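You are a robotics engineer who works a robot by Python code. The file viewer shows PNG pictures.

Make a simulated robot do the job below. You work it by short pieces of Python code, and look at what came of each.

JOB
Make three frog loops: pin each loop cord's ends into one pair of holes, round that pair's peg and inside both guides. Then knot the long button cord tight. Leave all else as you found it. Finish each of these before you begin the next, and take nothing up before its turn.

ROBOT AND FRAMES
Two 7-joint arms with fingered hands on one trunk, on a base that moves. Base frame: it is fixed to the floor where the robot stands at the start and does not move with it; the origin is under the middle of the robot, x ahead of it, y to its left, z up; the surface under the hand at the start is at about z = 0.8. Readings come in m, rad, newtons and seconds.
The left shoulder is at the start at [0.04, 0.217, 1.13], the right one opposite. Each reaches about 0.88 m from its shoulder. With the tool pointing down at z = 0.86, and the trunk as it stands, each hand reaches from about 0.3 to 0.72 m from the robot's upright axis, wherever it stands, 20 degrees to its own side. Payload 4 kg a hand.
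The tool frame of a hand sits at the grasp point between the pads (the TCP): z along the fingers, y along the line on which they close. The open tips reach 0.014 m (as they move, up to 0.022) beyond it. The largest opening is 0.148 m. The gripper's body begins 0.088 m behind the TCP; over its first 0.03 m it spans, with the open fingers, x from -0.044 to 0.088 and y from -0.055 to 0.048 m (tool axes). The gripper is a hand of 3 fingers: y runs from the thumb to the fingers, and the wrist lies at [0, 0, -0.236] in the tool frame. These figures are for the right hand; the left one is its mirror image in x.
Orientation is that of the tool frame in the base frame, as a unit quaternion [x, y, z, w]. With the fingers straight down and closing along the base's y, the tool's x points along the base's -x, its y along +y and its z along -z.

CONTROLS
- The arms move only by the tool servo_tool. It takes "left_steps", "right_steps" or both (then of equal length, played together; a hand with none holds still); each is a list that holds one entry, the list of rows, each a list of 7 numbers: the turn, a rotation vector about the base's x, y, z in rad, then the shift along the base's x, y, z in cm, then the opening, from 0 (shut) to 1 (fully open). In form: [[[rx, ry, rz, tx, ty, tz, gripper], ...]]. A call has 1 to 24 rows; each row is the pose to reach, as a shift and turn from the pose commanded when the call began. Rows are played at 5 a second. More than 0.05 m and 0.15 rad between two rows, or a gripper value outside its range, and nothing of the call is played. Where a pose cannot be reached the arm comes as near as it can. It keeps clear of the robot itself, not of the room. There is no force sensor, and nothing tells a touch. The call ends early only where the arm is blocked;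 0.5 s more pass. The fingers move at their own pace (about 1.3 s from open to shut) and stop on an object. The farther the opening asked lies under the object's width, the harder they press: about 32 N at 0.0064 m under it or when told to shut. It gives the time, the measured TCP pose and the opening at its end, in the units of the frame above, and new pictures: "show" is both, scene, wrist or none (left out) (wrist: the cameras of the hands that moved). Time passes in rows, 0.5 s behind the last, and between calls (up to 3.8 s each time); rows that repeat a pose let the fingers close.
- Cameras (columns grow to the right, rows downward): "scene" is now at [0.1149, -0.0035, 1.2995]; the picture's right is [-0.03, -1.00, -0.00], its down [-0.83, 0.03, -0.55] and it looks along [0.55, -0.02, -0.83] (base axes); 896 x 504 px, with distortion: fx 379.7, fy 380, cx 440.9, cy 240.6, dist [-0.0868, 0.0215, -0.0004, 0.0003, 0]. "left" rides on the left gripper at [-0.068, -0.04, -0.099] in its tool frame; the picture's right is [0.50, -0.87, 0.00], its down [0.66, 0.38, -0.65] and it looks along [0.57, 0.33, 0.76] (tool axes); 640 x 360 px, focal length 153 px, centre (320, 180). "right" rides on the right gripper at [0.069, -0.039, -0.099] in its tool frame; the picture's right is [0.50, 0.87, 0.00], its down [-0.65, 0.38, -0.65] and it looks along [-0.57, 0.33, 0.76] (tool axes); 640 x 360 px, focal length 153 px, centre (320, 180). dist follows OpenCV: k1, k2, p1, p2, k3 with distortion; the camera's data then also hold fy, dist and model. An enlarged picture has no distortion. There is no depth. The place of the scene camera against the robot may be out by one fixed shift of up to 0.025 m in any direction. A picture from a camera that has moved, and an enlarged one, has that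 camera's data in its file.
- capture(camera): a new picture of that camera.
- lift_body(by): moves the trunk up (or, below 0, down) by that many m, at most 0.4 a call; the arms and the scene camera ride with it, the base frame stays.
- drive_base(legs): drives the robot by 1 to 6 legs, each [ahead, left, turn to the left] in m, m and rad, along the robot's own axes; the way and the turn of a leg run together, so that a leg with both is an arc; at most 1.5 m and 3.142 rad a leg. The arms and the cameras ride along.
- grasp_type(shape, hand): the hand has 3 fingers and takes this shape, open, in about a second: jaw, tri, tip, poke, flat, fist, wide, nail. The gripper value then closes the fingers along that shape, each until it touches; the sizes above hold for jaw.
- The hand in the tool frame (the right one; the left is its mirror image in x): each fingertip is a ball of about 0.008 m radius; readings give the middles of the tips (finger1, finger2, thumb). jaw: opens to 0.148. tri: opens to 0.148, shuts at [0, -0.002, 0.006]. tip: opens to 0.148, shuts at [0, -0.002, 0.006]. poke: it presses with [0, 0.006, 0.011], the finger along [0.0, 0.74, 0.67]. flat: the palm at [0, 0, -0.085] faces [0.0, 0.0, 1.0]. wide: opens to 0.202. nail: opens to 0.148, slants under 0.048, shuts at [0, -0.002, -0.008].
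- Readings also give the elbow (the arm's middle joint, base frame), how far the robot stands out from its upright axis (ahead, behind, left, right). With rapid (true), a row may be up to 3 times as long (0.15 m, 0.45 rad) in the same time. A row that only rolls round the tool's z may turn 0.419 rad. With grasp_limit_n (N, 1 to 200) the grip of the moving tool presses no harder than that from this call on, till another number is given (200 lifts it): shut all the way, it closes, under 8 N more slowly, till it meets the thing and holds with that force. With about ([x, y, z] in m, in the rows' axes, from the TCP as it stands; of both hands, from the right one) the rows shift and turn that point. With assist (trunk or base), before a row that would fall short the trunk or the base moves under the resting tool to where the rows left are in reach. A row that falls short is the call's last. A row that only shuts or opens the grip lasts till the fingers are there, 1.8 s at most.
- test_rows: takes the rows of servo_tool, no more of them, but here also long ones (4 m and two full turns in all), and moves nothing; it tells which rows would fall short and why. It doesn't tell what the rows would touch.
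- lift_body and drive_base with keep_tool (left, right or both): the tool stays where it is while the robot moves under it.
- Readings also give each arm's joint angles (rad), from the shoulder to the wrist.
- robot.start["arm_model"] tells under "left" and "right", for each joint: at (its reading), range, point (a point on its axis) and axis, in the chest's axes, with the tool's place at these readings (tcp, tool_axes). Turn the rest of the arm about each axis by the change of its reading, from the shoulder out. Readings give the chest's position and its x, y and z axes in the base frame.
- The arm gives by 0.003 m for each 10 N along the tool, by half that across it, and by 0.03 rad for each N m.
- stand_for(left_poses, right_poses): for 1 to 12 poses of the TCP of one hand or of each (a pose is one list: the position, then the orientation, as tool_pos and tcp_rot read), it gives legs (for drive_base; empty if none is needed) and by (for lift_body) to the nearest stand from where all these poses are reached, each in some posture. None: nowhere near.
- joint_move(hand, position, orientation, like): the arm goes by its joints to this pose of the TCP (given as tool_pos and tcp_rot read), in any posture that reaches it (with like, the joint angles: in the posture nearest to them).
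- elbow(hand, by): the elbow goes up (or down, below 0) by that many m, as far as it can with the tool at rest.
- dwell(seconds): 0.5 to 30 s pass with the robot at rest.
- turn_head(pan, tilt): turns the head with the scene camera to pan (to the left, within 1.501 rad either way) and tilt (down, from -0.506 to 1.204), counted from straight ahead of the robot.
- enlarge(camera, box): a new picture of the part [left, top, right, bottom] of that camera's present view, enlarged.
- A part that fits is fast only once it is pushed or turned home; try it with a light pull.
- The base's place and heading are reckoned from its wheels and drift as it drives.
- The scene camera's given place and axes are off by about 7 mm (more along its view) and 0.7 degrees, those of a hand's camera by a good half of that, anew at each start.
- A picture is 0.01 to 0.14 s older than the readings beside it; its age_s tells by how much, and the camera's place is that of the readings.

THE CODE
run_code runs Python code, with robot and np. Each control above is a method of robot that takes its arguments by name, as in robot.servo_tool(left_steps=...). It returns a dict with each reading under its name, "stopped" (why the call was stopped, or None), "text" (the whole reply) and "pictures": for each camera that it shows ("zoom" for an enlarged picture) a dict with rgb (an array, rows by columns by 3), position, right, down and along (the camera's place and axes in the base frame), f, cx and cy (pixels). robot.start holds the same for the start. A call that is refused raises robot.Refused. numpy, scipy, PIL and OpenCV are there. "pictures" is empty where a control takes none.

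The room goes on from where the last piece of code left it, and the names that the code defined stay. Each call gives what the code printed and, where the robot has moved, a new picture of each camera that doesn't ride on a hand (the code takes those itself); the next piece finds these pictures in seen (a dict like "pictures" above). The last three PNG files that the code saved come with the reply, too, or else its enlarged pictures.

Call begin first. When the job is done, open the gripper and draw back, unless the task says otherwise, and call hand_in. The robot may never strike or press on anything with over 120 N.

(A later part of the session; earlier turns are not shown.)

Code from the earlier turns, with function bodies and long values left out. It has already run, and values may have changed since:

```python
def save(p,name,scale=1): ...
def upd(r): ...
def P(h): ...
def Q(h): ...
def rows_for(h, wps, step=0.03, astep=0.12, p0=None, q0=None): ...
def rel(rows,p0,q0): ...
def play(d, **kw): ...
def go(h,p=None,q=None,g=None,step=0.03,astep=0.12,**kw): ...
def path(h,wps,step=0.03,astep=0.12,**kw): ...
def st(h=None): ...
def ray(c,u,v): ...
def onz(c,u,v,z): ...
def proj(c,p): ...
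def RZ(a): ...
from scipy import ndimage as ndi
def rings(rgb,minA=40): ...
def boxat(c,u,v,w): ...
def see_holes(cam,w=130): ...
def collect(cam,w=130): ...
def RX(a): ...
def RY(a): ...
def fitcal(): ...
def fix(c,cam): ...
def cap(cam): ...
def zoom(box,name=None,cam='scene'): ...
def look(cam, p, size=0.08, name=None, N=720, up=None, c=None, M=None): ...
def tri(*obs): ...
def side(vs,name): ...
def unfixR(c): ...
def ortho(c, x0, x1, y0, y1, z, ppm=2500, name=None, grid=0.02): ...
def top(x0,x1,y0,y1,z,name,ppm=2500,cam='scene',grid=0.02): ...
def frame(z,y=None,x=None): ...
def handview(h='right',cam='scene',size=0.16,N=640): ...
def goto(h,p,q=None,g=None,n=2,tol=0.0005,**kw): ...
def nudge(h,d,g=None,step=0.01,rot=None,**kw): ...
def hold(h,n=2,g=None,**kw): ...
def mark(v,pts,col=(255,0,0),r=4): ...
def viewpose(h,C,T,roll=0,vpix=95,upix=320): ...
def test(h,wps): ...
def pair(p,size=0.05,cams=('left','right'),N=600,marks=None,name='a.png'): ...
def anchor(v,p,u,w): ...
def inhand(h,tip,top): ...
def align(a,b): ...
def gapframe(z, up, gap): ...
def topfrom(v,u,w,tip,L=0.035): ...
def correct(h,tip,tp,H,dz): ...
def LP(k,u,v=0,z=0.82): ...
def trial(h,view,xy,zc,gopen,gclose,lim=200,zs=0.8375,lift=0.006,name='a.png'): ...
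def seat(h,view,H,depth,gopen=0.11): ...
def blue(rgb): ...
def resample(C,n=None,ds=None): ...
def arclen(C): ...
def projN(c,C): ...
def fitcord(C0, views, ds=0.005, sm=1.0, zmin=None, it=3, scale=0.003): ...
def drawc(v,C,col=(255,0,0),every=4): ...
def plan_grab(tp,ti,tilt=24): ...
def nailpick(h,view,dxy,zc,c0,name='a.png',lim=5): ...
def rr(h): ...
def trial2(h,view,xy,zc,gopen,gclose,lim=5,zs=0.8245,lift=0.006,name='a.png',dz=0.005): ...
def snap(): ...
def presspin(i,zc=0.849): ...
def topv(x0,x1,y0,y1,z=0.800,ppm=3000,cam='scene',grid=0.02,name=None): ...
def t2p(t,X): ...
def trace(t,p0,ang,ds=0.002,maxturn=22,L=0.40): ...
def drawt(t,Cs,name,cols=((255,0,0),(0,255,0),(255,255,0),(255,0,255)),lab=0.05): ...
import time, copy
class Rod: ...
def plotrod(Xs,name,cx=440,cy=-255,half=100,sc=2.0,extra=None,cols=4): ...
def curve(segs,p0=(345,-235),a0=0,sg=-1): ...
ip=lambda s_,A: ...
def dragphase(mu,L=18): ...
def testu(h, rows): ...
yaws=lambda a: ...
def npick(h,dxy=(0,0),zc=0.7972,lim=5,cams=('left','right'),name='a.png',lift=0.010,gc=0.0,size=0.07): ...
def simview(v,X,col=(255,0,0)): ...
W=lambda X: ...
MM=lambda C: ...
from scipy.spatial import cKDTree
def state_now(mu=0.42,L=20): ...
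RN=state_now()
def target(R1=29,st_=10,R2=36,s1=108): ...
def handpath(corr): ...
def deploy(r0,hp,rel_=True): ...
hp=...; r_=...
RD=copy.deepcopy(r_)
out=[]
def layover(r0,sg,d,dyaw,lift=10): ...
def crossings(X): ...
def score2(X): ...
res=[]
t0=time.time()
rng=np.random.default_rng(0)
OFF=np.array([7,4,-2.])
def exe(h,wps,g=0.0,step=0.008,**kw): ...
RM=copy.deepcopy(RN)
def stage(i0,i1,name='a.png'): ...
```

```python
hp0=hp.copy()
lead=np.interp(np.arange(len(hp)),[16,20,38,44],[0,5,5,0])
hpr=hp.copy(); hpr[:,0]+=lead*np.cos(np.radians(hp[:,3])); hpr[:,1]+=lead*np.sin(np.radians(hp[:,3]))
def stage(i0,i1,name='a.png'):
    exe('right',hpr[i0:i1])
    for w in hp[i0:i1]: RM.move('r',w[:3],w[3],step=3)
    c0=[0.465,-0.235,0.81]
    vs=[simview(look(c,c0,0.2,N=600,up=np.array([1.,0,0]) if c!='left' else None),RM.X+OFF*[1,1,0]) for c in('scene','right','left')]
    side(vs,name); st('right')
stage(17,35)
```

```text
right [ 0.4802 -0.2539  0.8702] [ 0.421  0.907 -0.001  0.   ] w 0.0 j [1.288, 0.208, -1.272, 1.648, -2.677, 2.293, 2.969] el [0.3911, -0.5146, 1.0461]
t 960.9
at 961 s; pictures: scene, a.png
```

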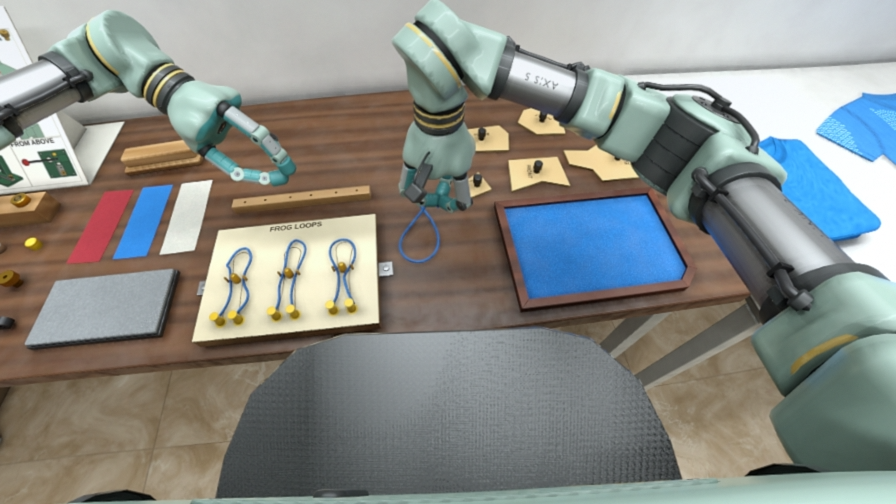

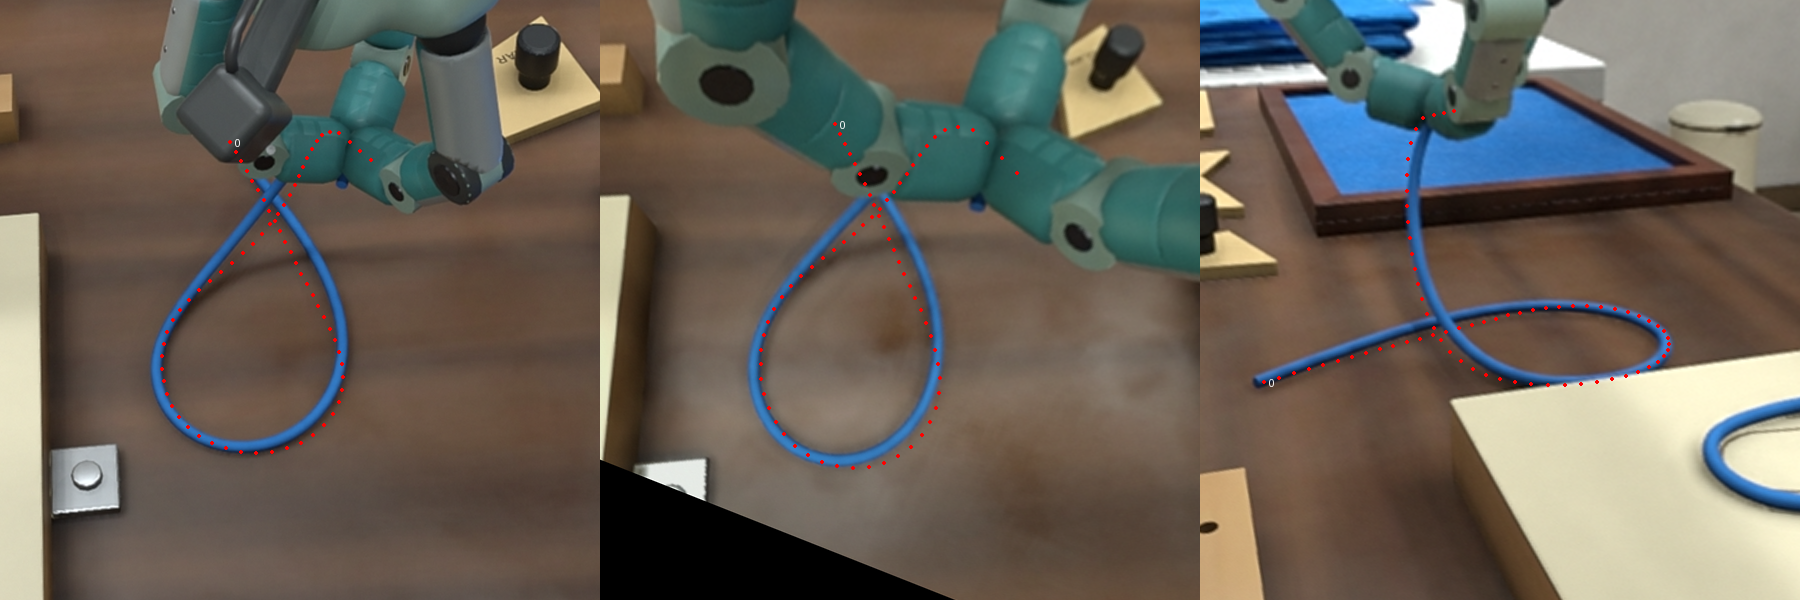

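```python
hpr[:,2]=np.maximum(hpr[:,2],11.5)
stage(35,len(hp))
```

```text
right [ 0.4403 -0.264   0.8059] [ 0.4251  0.9052 -0.001   0.001 ] w 0.0 j [1.112, 0.25, -1.276, 1.794, -2.824, 2.295, 3.039] el [0.3669, -0.53, 0.986]
t 965.1
at 965 s; pictures: scene, a.png
```

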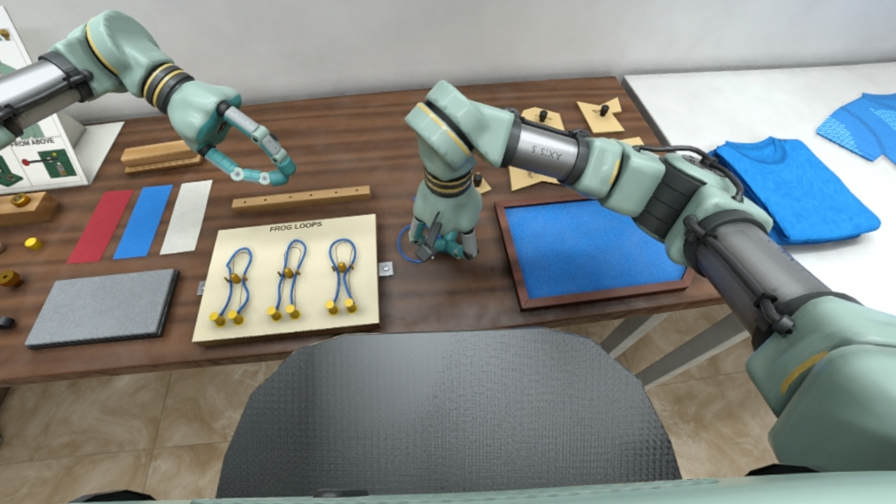

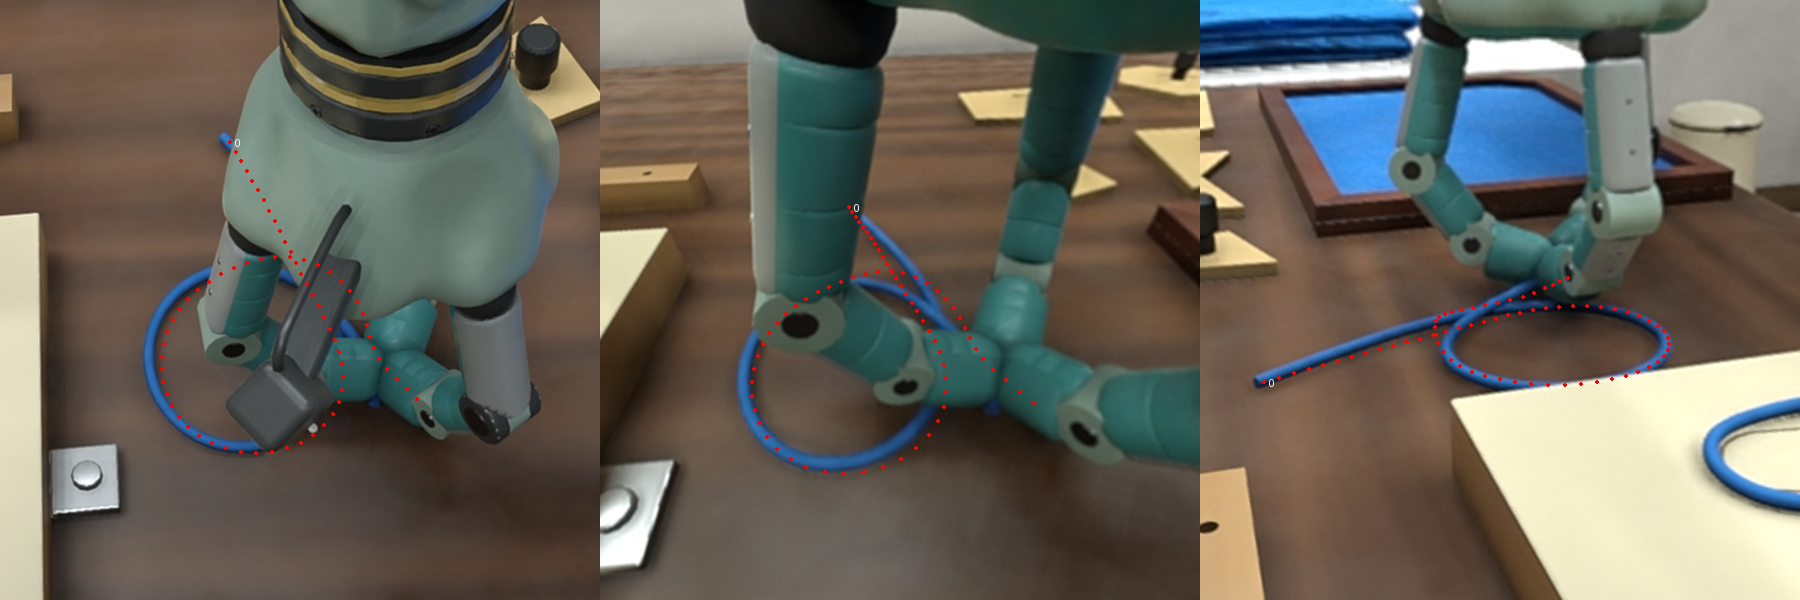

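```python
c0=[0.465,-0.235,0.80]
vs=[look(c,c0,0.2,N=700,up=np.array([1.,0,0]) if c!='left' else None) for c in('scene','right','left')]
pts=[(546,-210,2),(517,-227,2),(490,-239,2),(465,-246,2),(440,-247,2),(420,-235,2),(413,-212,2),(424,-191,2),(447,-184,2),(470,-193,2),(481,-213,3),(476,-234,6),(463,-247,8),(450,-257,10)]
Ci=resample(W(pts),ds=0.005)
Cf=fitcord(Ci,vs,zmin=0.7995,it=2,scale=0.0015)
side([drawc(v,Cf) for v in vs],'a.png'); print(arclen(Cf)[-1]); print(MM(Cf)[::4].round(0).tolist())
```

```text
0.31874432289095894
[[544.0, -207.0, 4.0], [527.0, -218.0, 4.0], [510.0, -228.0, 4.0], [492.0, -238.0, 4.0], [474.0, -246.0, 3.0], [455.0, -249.0, 5.0], [435.0, -247.0, 3.0], [420.0, -234.0, 3.0], [415.0, -216.0, 2.0], [422.0, -197.0, 3.0], [439.0, -187.0, 4.0], [458.0, -185.0, 3.0], [476.0, -193.0, 3.0], [486.0, -210.0, 3.0], [481.0, -229.0, 4.0], [467.0, -242.0, 8.0], [451.0, -252.0, 11.0]]
at 965 s; pictures: none, as the robot has not moved
```

```python
def rodfrom(C,mu=0.42,L=20,muc=0.5):
    C=resample(np.array(C,float),n=71); r_=Rod(C,mu=mu,muc=muc,L=L,l=arclen(C)[-1]/70); return r_
C=MM(Cf); C[:,1]-=1; C[:,2]=np.maximum(C[:,2]-1.5,1.98); s_=arclen(C); C[s_<270,2]=1.98
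C=np.r_[[C[0]+(C[0]-C[2])*0.3],C,[[440,-264,11],[430,-272,11]]]; print(arclen(C)[-1])
RC=rodfrom(C); p,a=RC.grab('r',336); print(p,a)
RC.move('r',[440,-264,11],-140)
for k in range(10): RC.step()
print(crossings(RC.X),RC.X[0])
def trial(v,r0=RC):
    r_=copy.deepcopy(r0); r_.move('r',v[0:3],-140,step=3); r_.move('r',v[3:6],-140,step=3); r_.move('r',[v[6],v[7],10],-140,step=3); r_.free('r',12); return r_
def cost(r_):
    c=crossings(r_.X)
    if len(c)!=1: return 1e4
    Y=resample(r_.X,ds=1.); gap=cKDTree(Y[:200,:2]).query(Y[-1,:2])[0]
    return (c[0][0]-66)**2+(c[0][1]-277)**2+(gap-24)**2
m=np.array([462,-272,45,450,-278,25,436,-272.]); sd=np.array([10,8,10,8,8,6,6,6.]); t0=time.time()
for g in range(4):
    V=m+sd*rng.standard_normal((16,8)); Rs=[trial(v) for v in V]; cs=np.array([cost(q) for q in Rs]); o=np.argsort(cs)[:4]
    m=V[o].mean(0); sd=0.6*sd+0.4*V[o].std(0); print(cs[o].round(),m.round(),round(time.time()-t0))
q=trial(m); print(crossings(q.X),cost(q)); mbest=m.copy()
plotrod([RC.X,q.X,layover(q,138,(25,-62),55,17)[0].X],'c.png',cx=470,cy=-240,half=90)
```

```text
349.2896927712674
[ 439.6496 -264.1532   10.9255] -139.0530796849554
[(99, 312, True)] [ 546.0294 -206.5732    1.9858]
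[246. 346. 504. 526.] [ 463. -275.   49.  457. -285.   21.  437. -267.] 6
[ 38.  50. 361. 455.] [ 465. -278.   58.  457. -289.   22.  441. -268.] 13
[ 10.  33.  33. 144.] [ 459. -284.   60.  457. -283.   25.  443. -264.] 20
[ 1. 14. 24. 27.] [ 458. -289.   54.  457. -288.   23.  442. -260.] 29
[(66, 276, True)] 7.62538221717204
at 965 s; pictures: c.png
```

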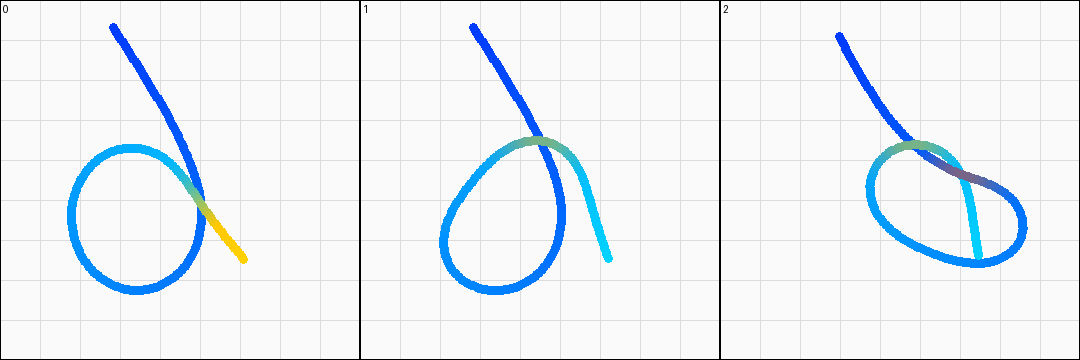

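```python
OFF=np.array([0,0,-2.])
RM=copy.deepcopy(RC)
def stage2(wps,name='a.png',c0=[0.465,-0.24,0.805],h='right',key='r',g=0.0,step=0.005):
    exe(h,wps,g=g,step=step)
    for w in wps: RM.move(key,w[:3],w[3],step=3)
    vs=[simview(look(c,c0,0.2,N=600,up=np.array([1.,0,0]) if c!='left' else None),RM.X) for c in('scene','right','left')]
    side(vs,name); st(h); print(crossings(RM.X))
stage2([(458,-289,54,-135),(457,-289,25,-135)],'d.png')
```

```text
right [ 0.4561 -0.2913  0.8217] [ 0.3829  0.9238  0.     -0.001 ] w 0.0 j [1.157, 0.314, -1.267, 1.791, -2.751, 2.272, 2.909] el [0.3728, -0.5521, 1.003]
t 969.0
[(85, 271, True)]
at 969 s; pictures: scene, d.png
```

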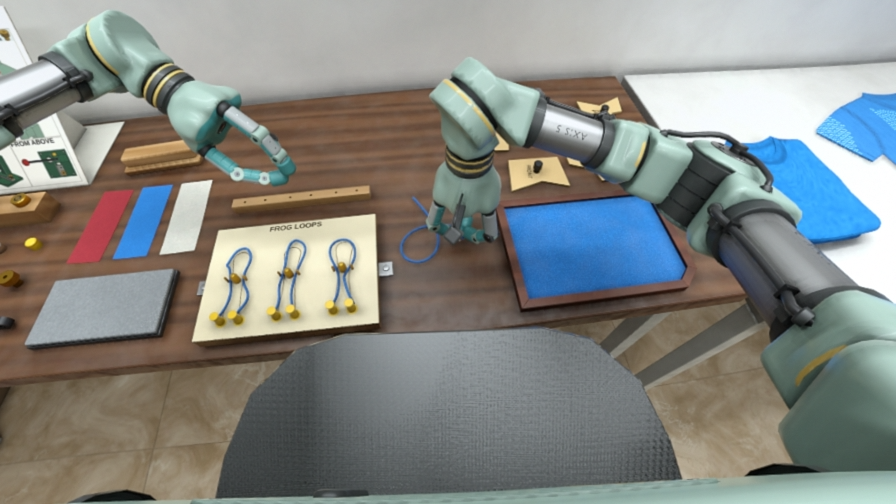

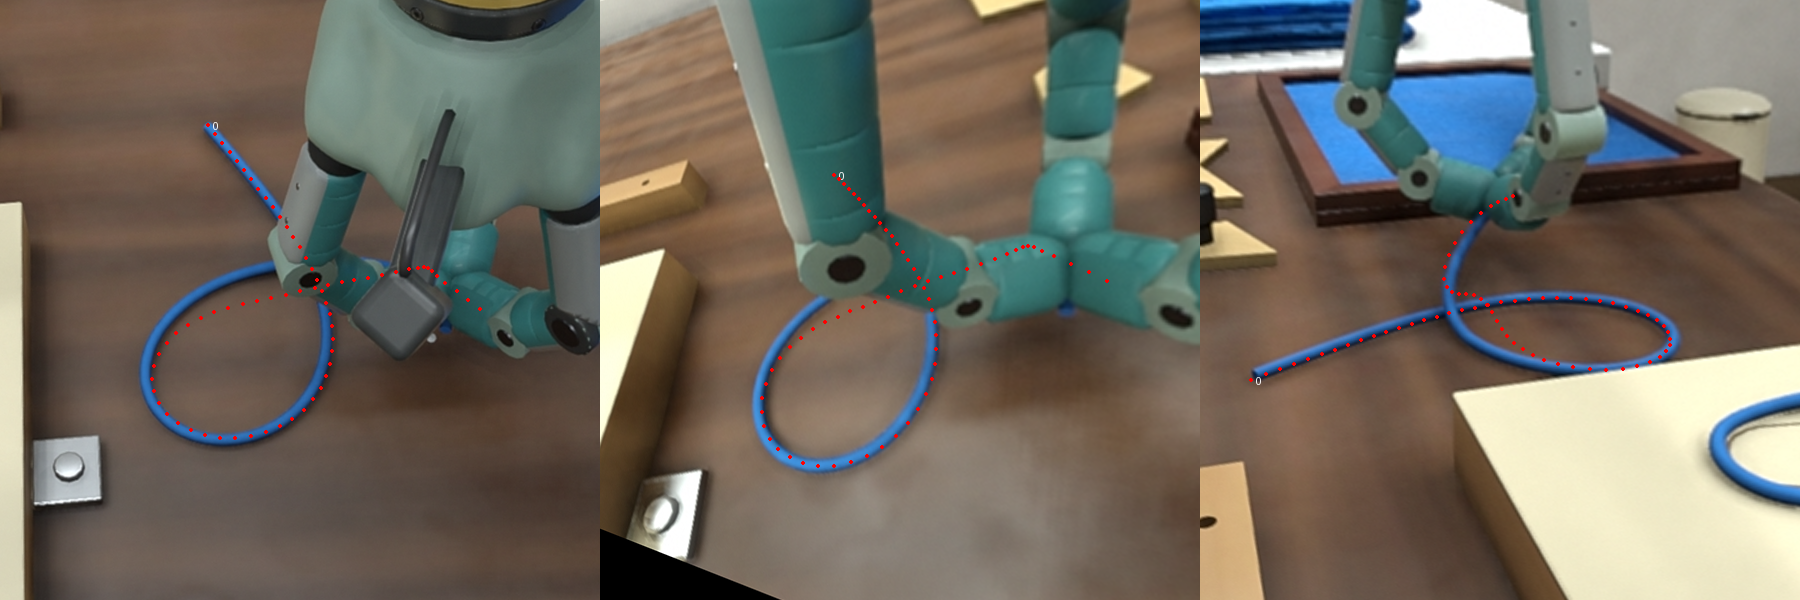

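```python
stage2([(445,-290,20,-140),(433,-282,14,-140),(429,-275,11,-140)],'e.png')
```

```text
right [ 0.4285 -0.2735  0.8073] [ 0.4218  0.9067  0.001  -0.002 ] w 0.0 j [1.094, 0.283, -1.265, 1.854, -2.831, 2.316, 3.039] el [0.361, -0.5421, 0.9854]
t 971.4
[(80, 273, True)]
at 971 s; pictures: scene, e.png
```

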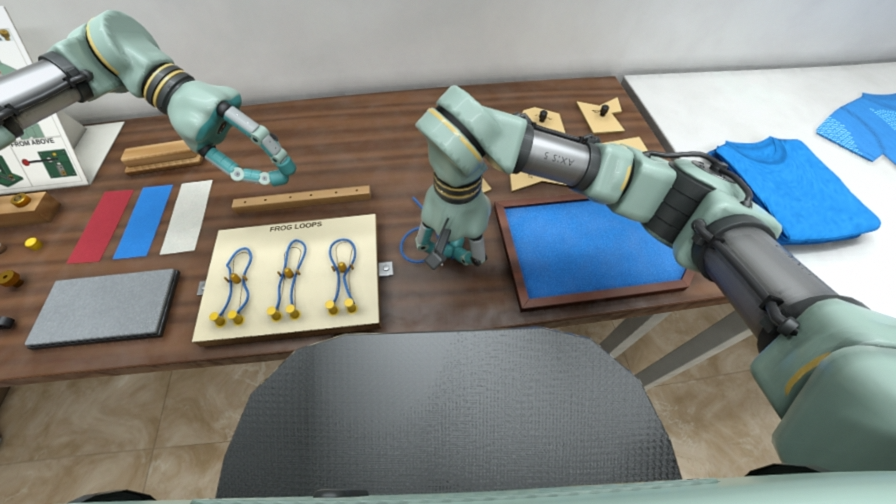

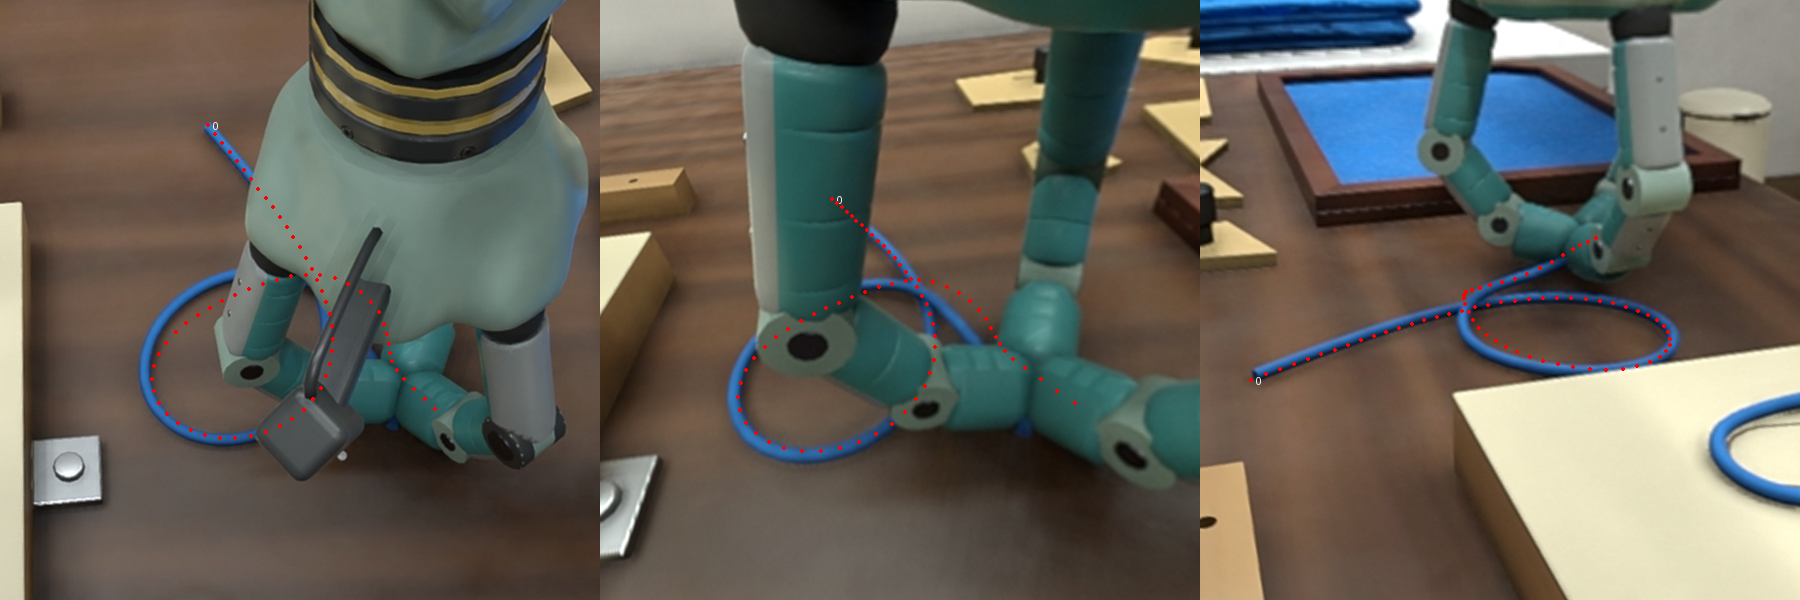

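```python
nudge('right',[0,0,-0.002],step=0.002)
hold('right',4,0.08)
v1=look('left',[0.44,-0.26,0.805],0.12,N=600)
nudge('right',[0,0,0.012],step=0.003); nudge('right',[0,0,0.03],step=0.01)
v2=look('left',[0.44,-0.26,0.805],0.12,N=600)
side([v1,v2],'f.png')
path('right',[([0.43,-0.37,0.90],yaws(20),0.08)],step=0.02)
tt=topv(0.38,0.57,-0.34,-0.15,ppm=4000); Ct=trace(tt,[0.540,-0.2135],211); print(arclen(Ct)[-1],Ct[[0,-1]]); drawt(tt,[Ct],'g.png')
```

```text
0.35000000000000026 [[ 0.5469 -0.2064]
 [ 0.4168 -0.269 ]]
at 979 s; pictures: scene, f.png, g.png
```

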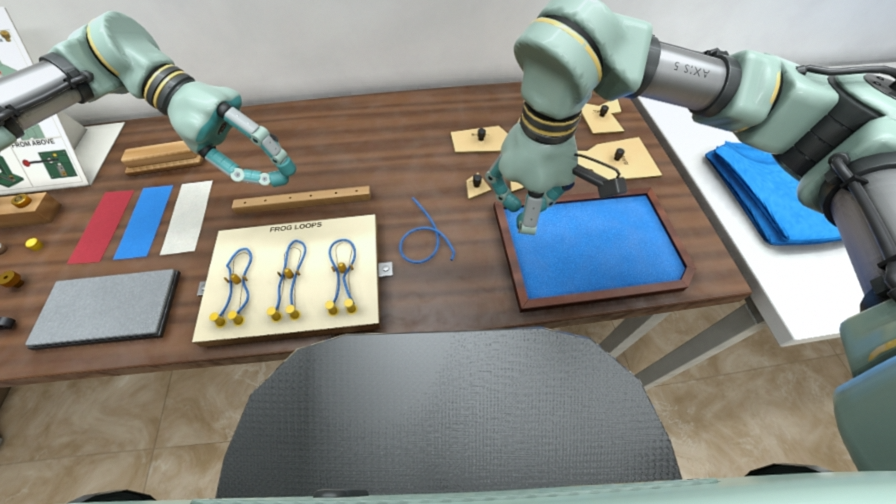

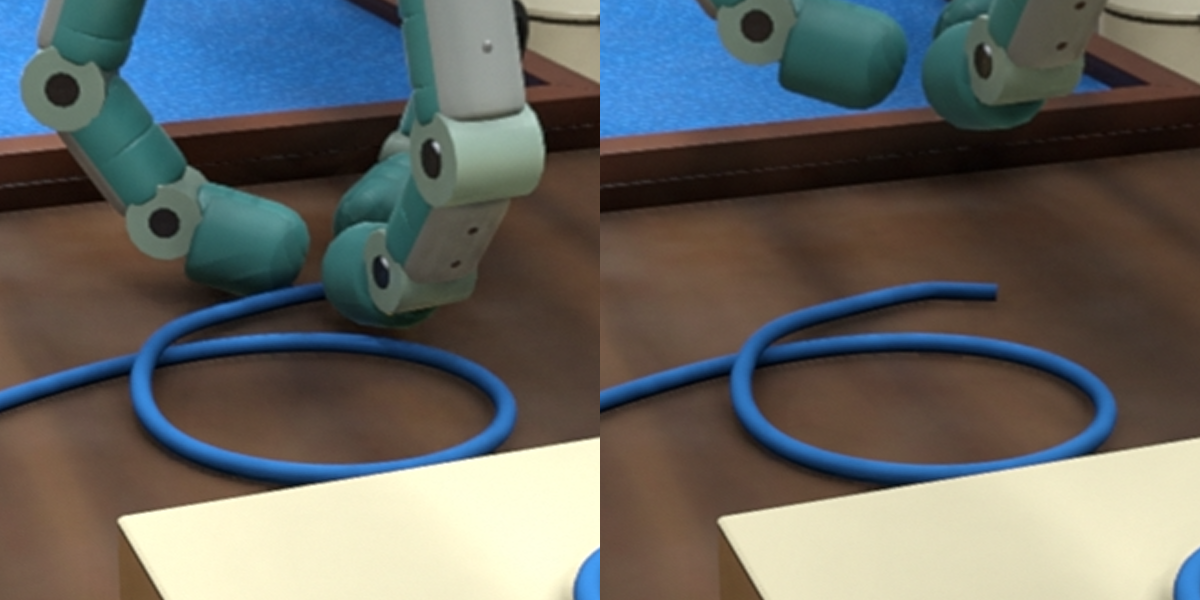

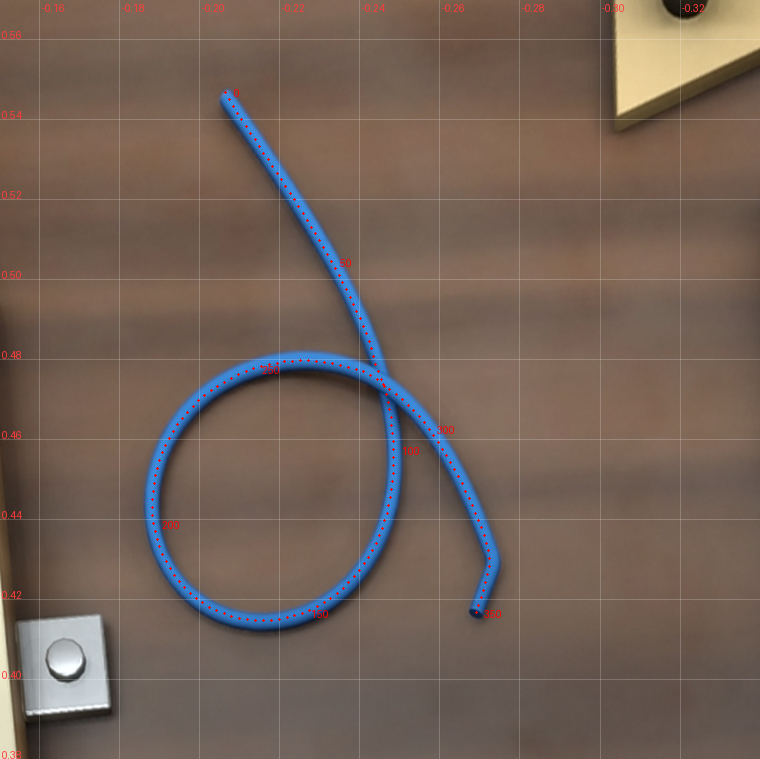

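```python
def from_trace(Ct,overs,mu=0.42,muc=0.5,L=20,n=20):
    Y=resample(Ct*1000,ds=1.); Y=ndi.gaussian_filter1d(Y,2,axis=0,mode='nearest'); Y=resample(Y,n=351); z=np.full(351,1.98)
    for so in overs: z=np.maximum(z,1.98+4.1*np.exp(-((np.arange(351)-so)/20)**2))
    r_=rodfrom(np.c_[Y,z],mu,L,muc)
    for k in range(n): r_.step()
    return r_
RV=[from_trace(Ct,[279],mu,muc) for mu,muc in((0.45,0.5),(0.4,1.0),(0.6,0.4))]
print([crossings(q.X) for q in RV],[q.X[-1].round() for q in RV])
res=[]; t0=time.time()
for k in range(70):
    sg=rng.uniform(125,165); p=ip(np.array([sg/5]),RV[0].X)[0]; tgt=np.array([rng.uniform(420,465),rng.uniform(-308,-288)]); dy=rng.uniform(20,100); lf=rng.uniform(12,22)
    q,Xa=layover(RV[0],sg,tgt-p[:2],dy,lf); sco,c=score2(q.X); res.append((sco,round(sg),np.round(tgt),round(dy),round(lf),c,q.X,tgt-p[:2]))
res.sort(key=lambda r:-r[0]); print(time.time()-t0); out=[]
for r in res[:8]:
    o=[layover(R_,r[1],r[7],r[3],r[4])[0].X for R_ in RV[1:]]; print(np.round(r[0],1),r[1:6],[round(score2(X)[0],1) for X in o])
plotrod([r[6] for r in res[:8]],'a1.png',cx=460,cy=-255,half=90,extra=RV[0].X)
```

```text
[[(83, 283, True)], [(83, 283, True)], [(83, 283, True)]] [array([ 417., -274.,    2.]), array([ 418., -275.,    2.]), array([ 417., -274.,    2.])]
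63.30837631225586
20.0 (147, array([ 447., -306.]), 71, 20, [(81, 281, True), (105, 306, False)]) [np.float64(19.5), np.float64(19.0)]
19.4 (140, array([ 427., -300.]), 21, 20, [(76, 280, True), (102, 307, False)]) [np.float64(13.5), np.float64(21.0)]
19.4 (149, array([ 427., -307.]), 86, 16, [(82, 282, True), (109, 310, False)]) [np.float64(19.4), np.float64(20.2)]
19.3 (147, array([ 428., -307.]), 93, 13, [(82, 283, True), (111, 313, False)]) [np.float64(15.8), np.float64(19.2)]
19.3 (144, array([ 447., -306.]), 39, 20, [(80, 280, True), (104, 305, False), (179, 347, False)]) [np.float64(15.5), np.float64(20.1)]
19.2 (137, array([ 448., -303.]), 37, 18, [(76, 276, True), (100, 301, False), (173, 344, False)]) [np.float64(11.2), np.float64(19.9)]
19.0 (143, array([ 425., -302.]), 61, 17, [(80, 281, True), (106, 308, False)]) [np.float64(17.5), np.float64(20.1)]
18.6 (148, array([ 429., -293.]), 58, 17, [(82, 282, True), (109, 310, False)]) [np.float64(17.1), np.float64(18.9)]
at 979 s; pictures: a1.png
```

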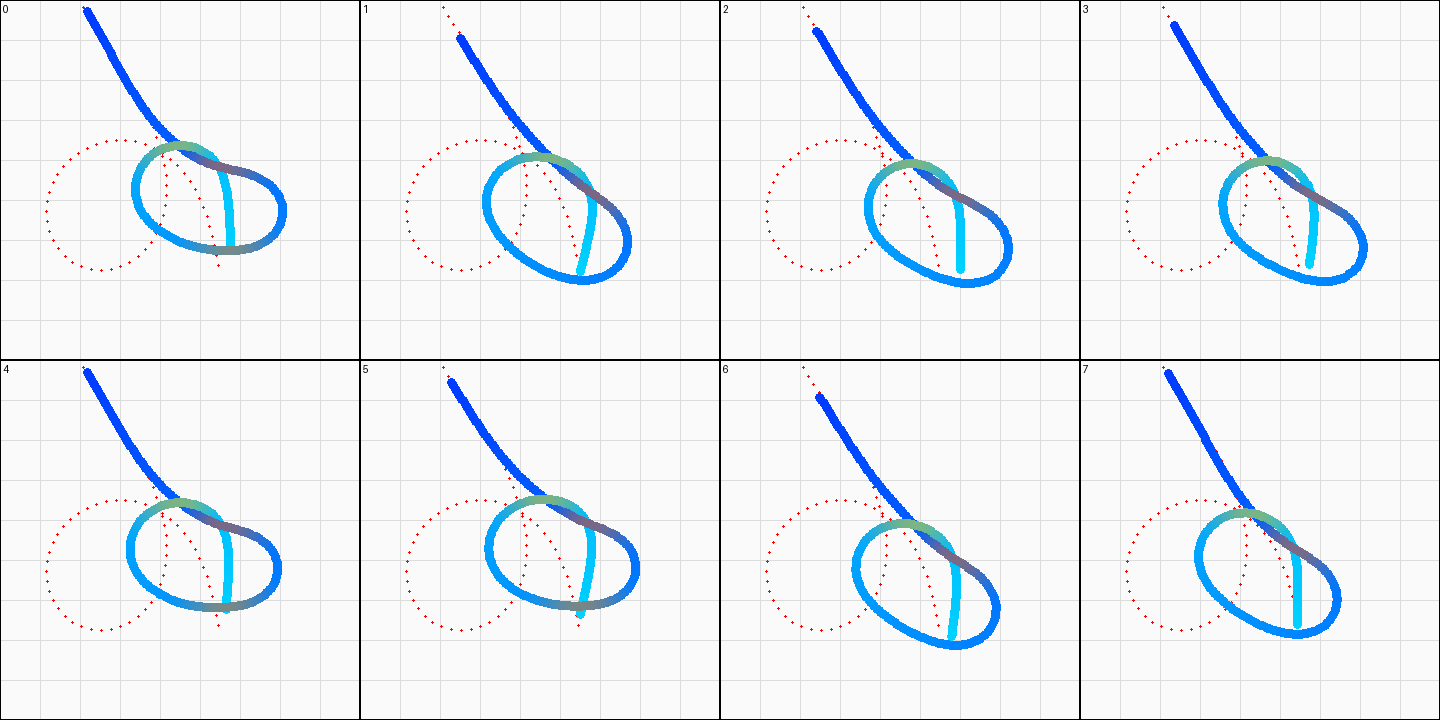

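```python
def at(Ct,s,w=0.008):
    ss=arclen(Ct); f=lambda q:np.array([np.interp(q,ss,Ct[:,i]) for i in range(2)]); d=f(s+w)-f(s-w)
    return f(s),np.degrees(np.arctan2(d[1],d[0]))
uv_=lambda a:np.array([np.cos(np.radians(a)),np.sin(np.radians(a)),0])
p2,th=at(Ct,0.148); print(p2,th); ain=th-90; a2=ain-30
pp=np.r_[p2,0]-0.002*uv_(ain)
path('right',[(pp+[0,0,0.87],yaws(a2),0.09)],step=0.02); goto('right',pp+[0,0,0.825],yaws(a2),0.09,step=0.012)
goto('right',pp+[0,0,0.807],yaws(a2),step=0.006); print(P('right'),pp)
pair(np.r_[p2,0.802],0.07,('left','right'),N=600,name='a2.png')
```

```text
[ 0.4175 -0.2275] 114.3718195058189
[ 0.4152 -0.2279  0.8066] [ 0.4156 -0.2283  0.    ]
at 986 s; pictures: scene, a2.png
```

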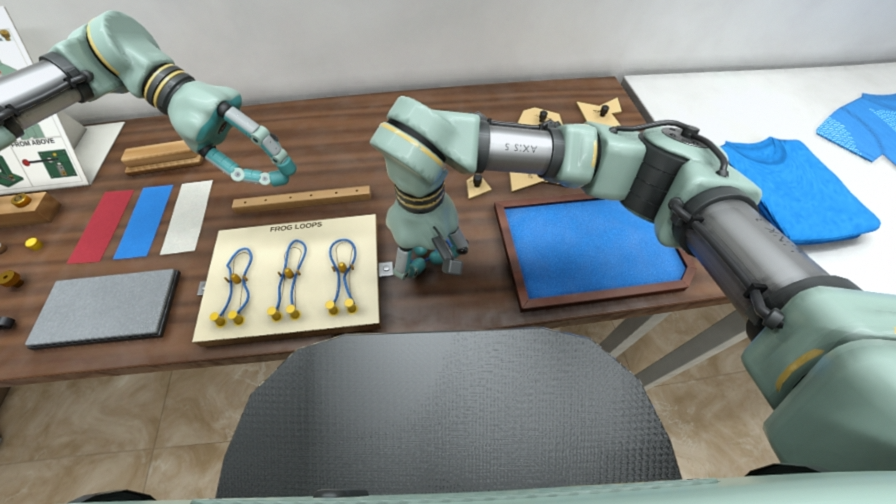

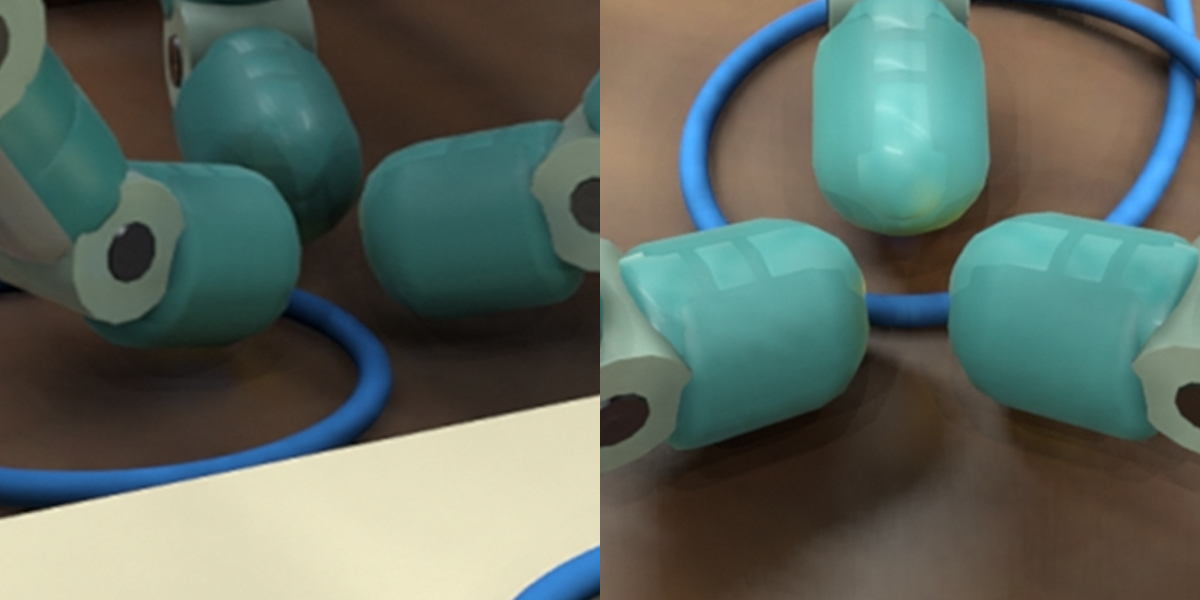

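```python
npick('right',(-0.0005,0.0),lim=4,name='a3.png',size=0.10)
```

```text
down [ 0.4154 -0.2285  0.7991]
shut [ 0.4168 -0.2276  0.8011] [[0.0065, 0.0044, -0.0062], [-0.0061, 0.0036, -0.006], [0.0, -0.008, -0.0061]]
lift [ 0.4144 -0.2289  0.8086] [[0.0065, 0.0044, -0.0062], [-0.006, 0.0037, -0.0058], [0.0, -0.008, -0.0061]]
at 990 s; pictures: scene, a3.png
```

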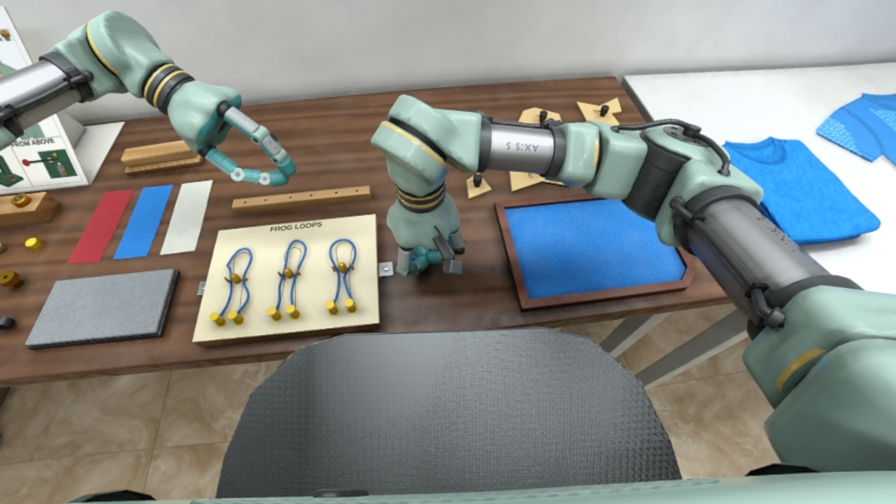

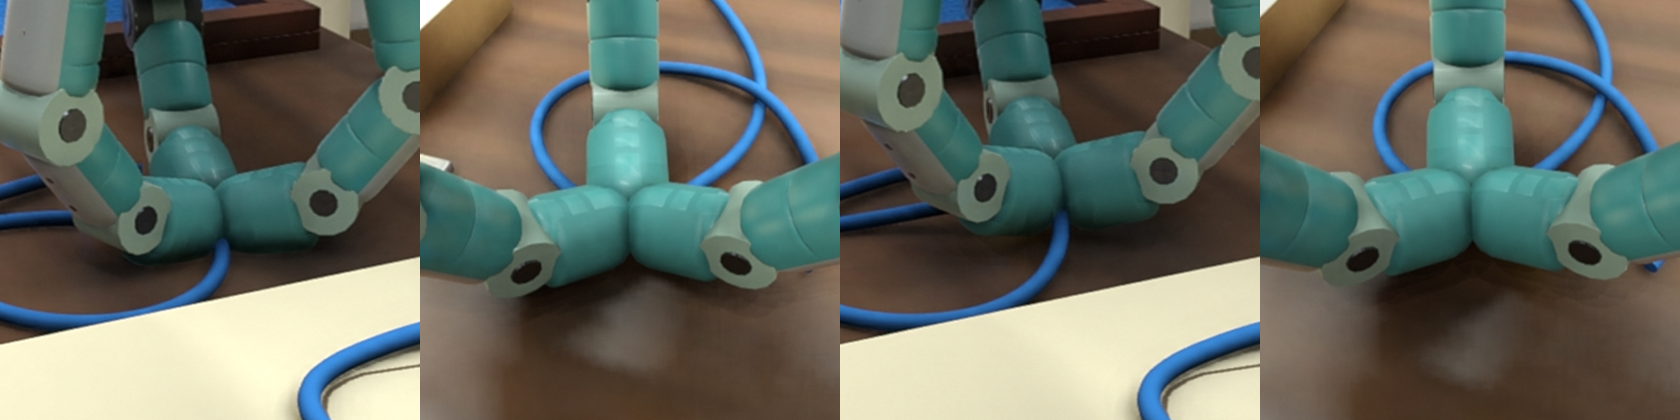

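```python
YOFF=-120
def exe(h,wps,g=0.0,step=0.008,**kw):
    return path(h,[(W(np.array(w[:3])+OFF),yaws(w[3]+YOFF),g) for w in wps],step=step,astep=0.10,**kw)
RM=copy.deepcopy(RV[0]); p,a=RM.grab('r',148); print(p,a)
stage2([(415,-228,20,114),(421,-265,20,149)],'a4.png',c0=[0.45,-0.25,0.805],step=0.004)
```

```text
[ 417.7788 -227.6978    1.9751] 114.97096138380704
right [ 0.4204 -0.2645  0.8167] [-0.2519  0.9677  0.001  -0.001 ] w 0.0 j [1.309, 0.29, -1.518, 1.871, -2.471, 1.979, 1.981] el [0.3879, -0.5428, 1.0506]
t 993.1
[(82, 283, True)]
at 993 s; pictures: scene, a4.png
```

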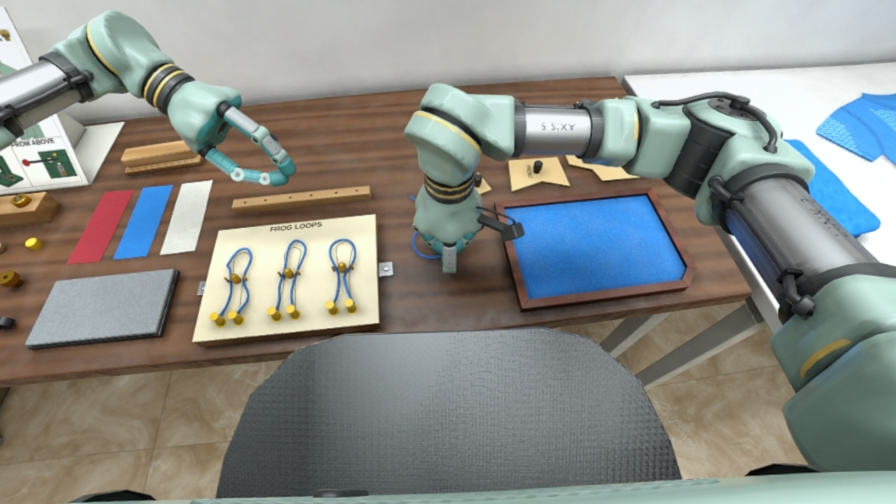

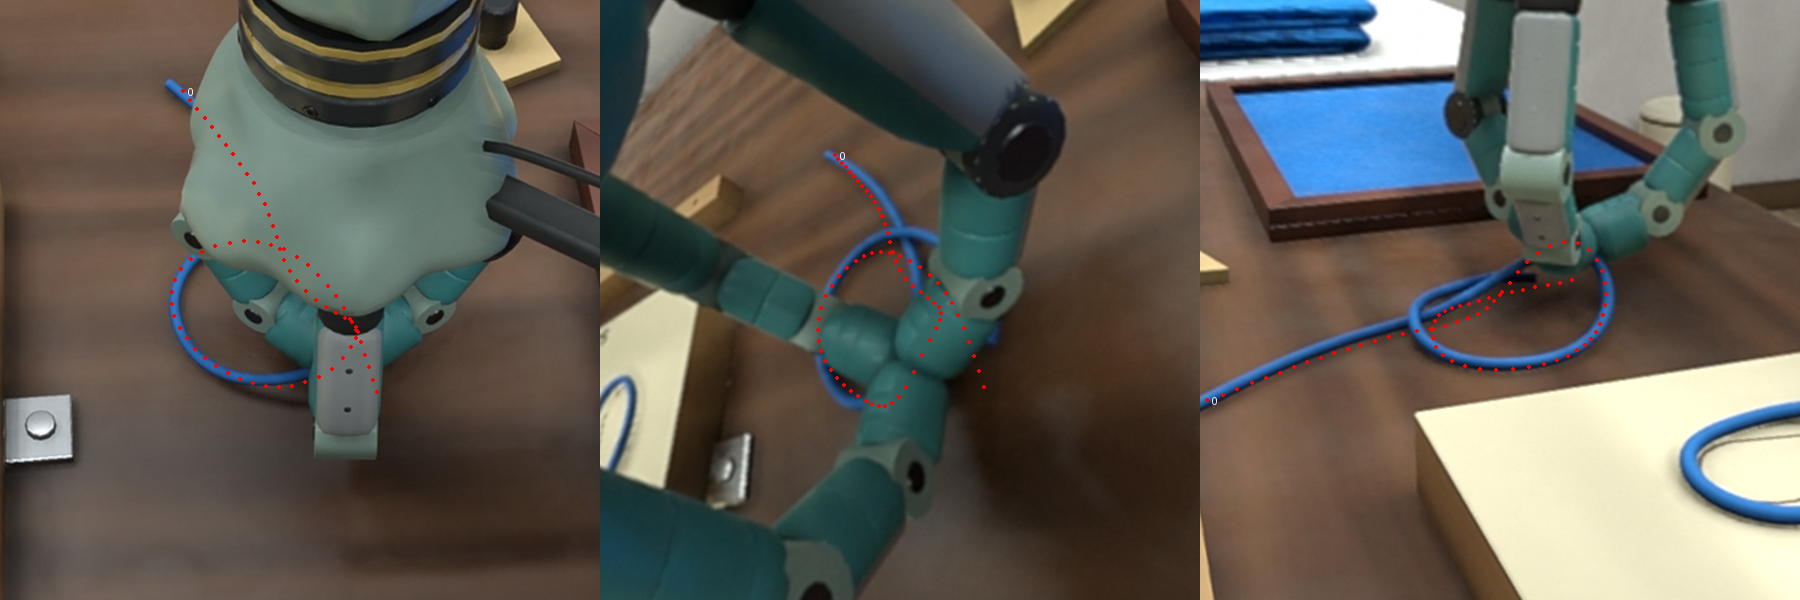

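```python
c0=[0.45,-0.265,0.805]
vr=look('right',c0,0.11,N=700,up=np.array([1.,0,0])); vl=look('left',c0,0.11,N=700)
side([vr,vl],'a5.png')
```

```text
at 993 s; pictures: a5.png
```

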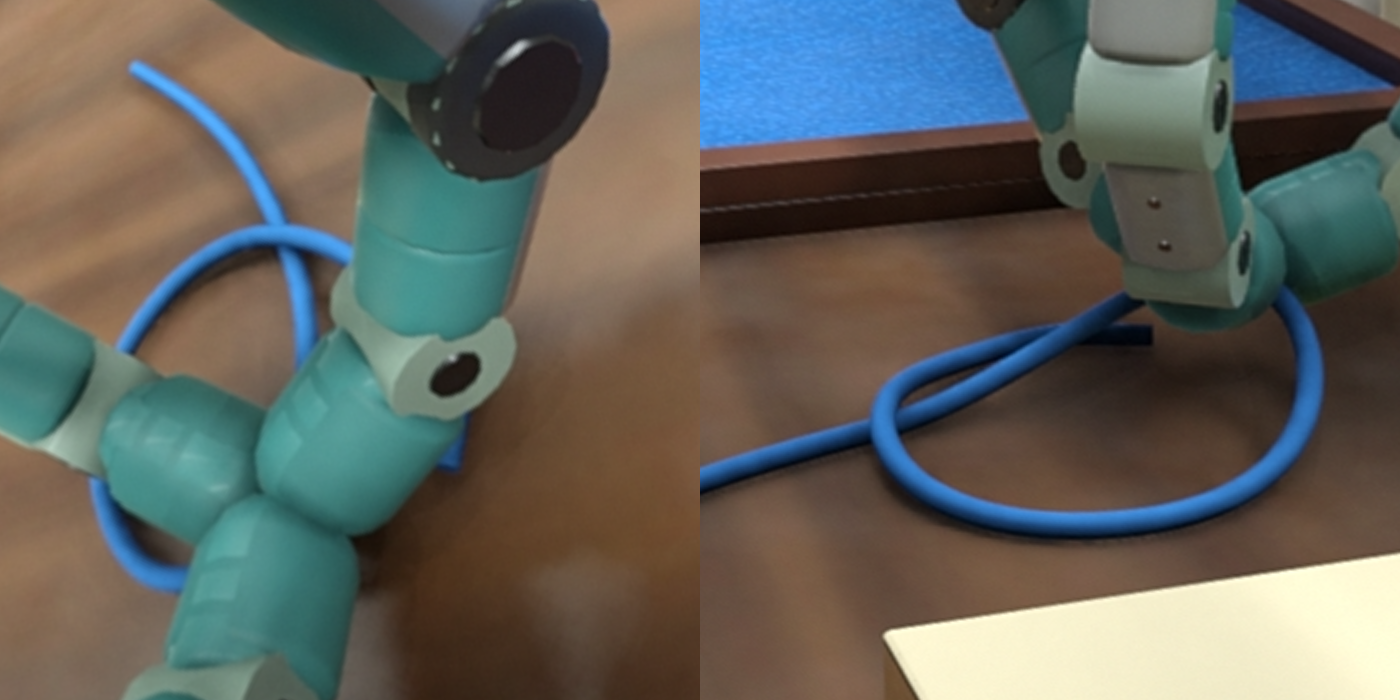

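```python
tipB=tri((vr,449,465),(vl,452,335)); print(tipB)
f=lambda u,v,z:MM(onz(vr,u,v,0.798+z/1000))
g_=lambda u,v,z:MM(onz(vl,u,v,0.798+z/1000))
Aside=[f(132,68,2),f(195,107,2),f(245,165,2),f(283,238,2),f(302,300,6),f(307,360,10)]
ph=MM(P('right'))+[0,0,2]
Bside=[g_(600,320,15),g_(610,385,10),g_(575,465,5),g_(480,513,2),g_(380,525,2),f(130,345,2.5),f(190,270,4),f(285,236,6),f(350,255,5)]
kink=g_(365,332,2)
pts=np.array(Aside+[ph]+Bside+[kink,MM(tipB[0])*[1,1,0]+[0,0,2]]); print(pts.round(0).tolist())
from scipy.interpolate import CubicSpline
sp=CubicSpline(arclen(pts),pts)(np.linspace(0,arclen(pts)[-1],400)); print(arclen(sp)[-1], arclen(sp)[np.argmin(np.linalg.norm(sp-ph,axis=1))])
```

```text
(array([ 0.4295, -0.2789,  0.8008]), [0.0, 0.0])
[[550.0, -200.0, 2.0], [526.0, -222.0, 2.0], [503.0, -238.0, 2.0], [481.0, -248.0, 2.0], [463.0, -255.0, 6.0], [448.0, -259.0, 10.0], [420.0, -264.0, 21.0], [415.0, -248.0, 15.0], [418.0, -234.0, 10.0], [428.0, -218.0, 5.0], [444.0, -212.0, 2.0], [458.0, -211.0, 2.0], [468.0, -213.0, 2.0], [479.0, -228.0, 4.0], [478.0, -251.0, 6.0], [470.0, -264.0, 5.0], [443.0, -286.0, 2.0], [429.0, -279.0, 2.0]]
356.6606090485126 151.20439070796232
at 993 s; pictures: none, as the robot has not moved
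```

```python
RH=[]
for mu,muc in((0.42,0.5),(0.35,1.0)):
    q=rodfrom(sp,mu,20,muc); p,a=q.grab('r',151); q.move('r',ph,149,0)
    for k in range(10): q.step()
    RH.append(q); print(crossings(q.X),q.X[-1].round(),a)
def finish(r0,tgt,yaw,z):
    q=copy.deepcopy(r0); q.move('r',[ph[0],ph[1],z]); q.move('r',[tgt[0],tgt[1],z],yaw); q.move('r',[tgt[0],tgt[1],9]); q.free('r',15); return q
res=[]
for x_ in (425,440,455):
  for y_ in (-305,-315):
    for yaw in (165,195):
      for z in (20,28):
        qs=[finish(r0,(x_,y_),yaw,z) for r0 in RH]; s_=[score2(q.X) for q in qs]; res.append((min(s_[0][0],s_[1][0]),x_,y_,yaw,z,s_,qs[0].X,qs[1].X))
res.sort(key=lambda r:-r[0])
for r in res[:10]: print(round(r[0],1),r[1:5],[(round(a,1),b) for a,b in r[5]])
plotrod([r[6] for r in res[:4]]+[r[7] for r in res[:4]],'a6.png',cx=460,cy=-260,half=90,extra=RH[0].X)
```

```text
[(87, 288, True)] [ 427. -292.    2.] 151.7700669658856
[(87, 288, True)] [ 427. -293.    2.] 151.7700669658856
20.7 (455, -315, 195, 28) [(np.float64(21.1), [(84, 286, True), (107, 310, False), (191, 355, False)]), (np.float64(20.7), [(86, 287, True), (109, 311, False), (188, 356, False)])]
19.1 (455, -305, 195, 28) [(np.float64(19.7), [(84, 286, True), (108, 311, False), (181, 355, False)]), (np.float64(19.1), [(86, 287, True), (111, 312, False), (179, 355, False)])]
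18.7 (455, -315, 195, 20) [(np.float64(19.2), [(86, 287, True), (111, 313, False), (184, 355, False)]), (np.float64(18.7), [(87, 287, True), (114, 316, False)])]
18.6 (455, -315, 165, 28) [(np.float64(20.5), [(83, 285, True), (106, 310, False), (186, 355, False)]), (np.float64(18.6), [(86, 286, True), (110, 311, False), (177, 353, False)])]
18.1 (440, -315, 195, 28) [(np.float64(21.4), [(83, 287, True), (108, 313, False)]), (np.float64(18.1), [(86, 287, True), (111, 313, False)])]
17.9 (440, -315, 195, 20) [(np.float64(19.8), [(85, 287, True), (112, 315, False)]), (np.float64(17.9), [(86, 287, True), (114, 316, False)])]
17.4 (440, -315, 165, 28) [(np.float64(21.3), [(80, 287, True), (105, 314, False)]), (np.float64(17.4), [(85, 286, True), (110, 312, False), (173, 355, False)])]
16.9 (455, -305, 195, 20) [(np.float64(18.3), [(86, 287, True), (112, 313, False), (179, 353, False)]), (np.float64(16.9), [(87, 287, True), (115, 317, False)])]
15.5 (440, -315, 165, 20) [(np.float64(19.3), [(84, 288, True), (111, 316, False)]), (np.float64(15.5), [(86, 287, True), (114, 316, False)])]
15.0 (440, -305, 195, 20) [(np.float64(16.5), [(86, 287, True), (114, 317, False)]), (np.float64(15.0), [(87, 287, True), (115, 317, False)])]
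at 993 s; pictures: a6.png
```

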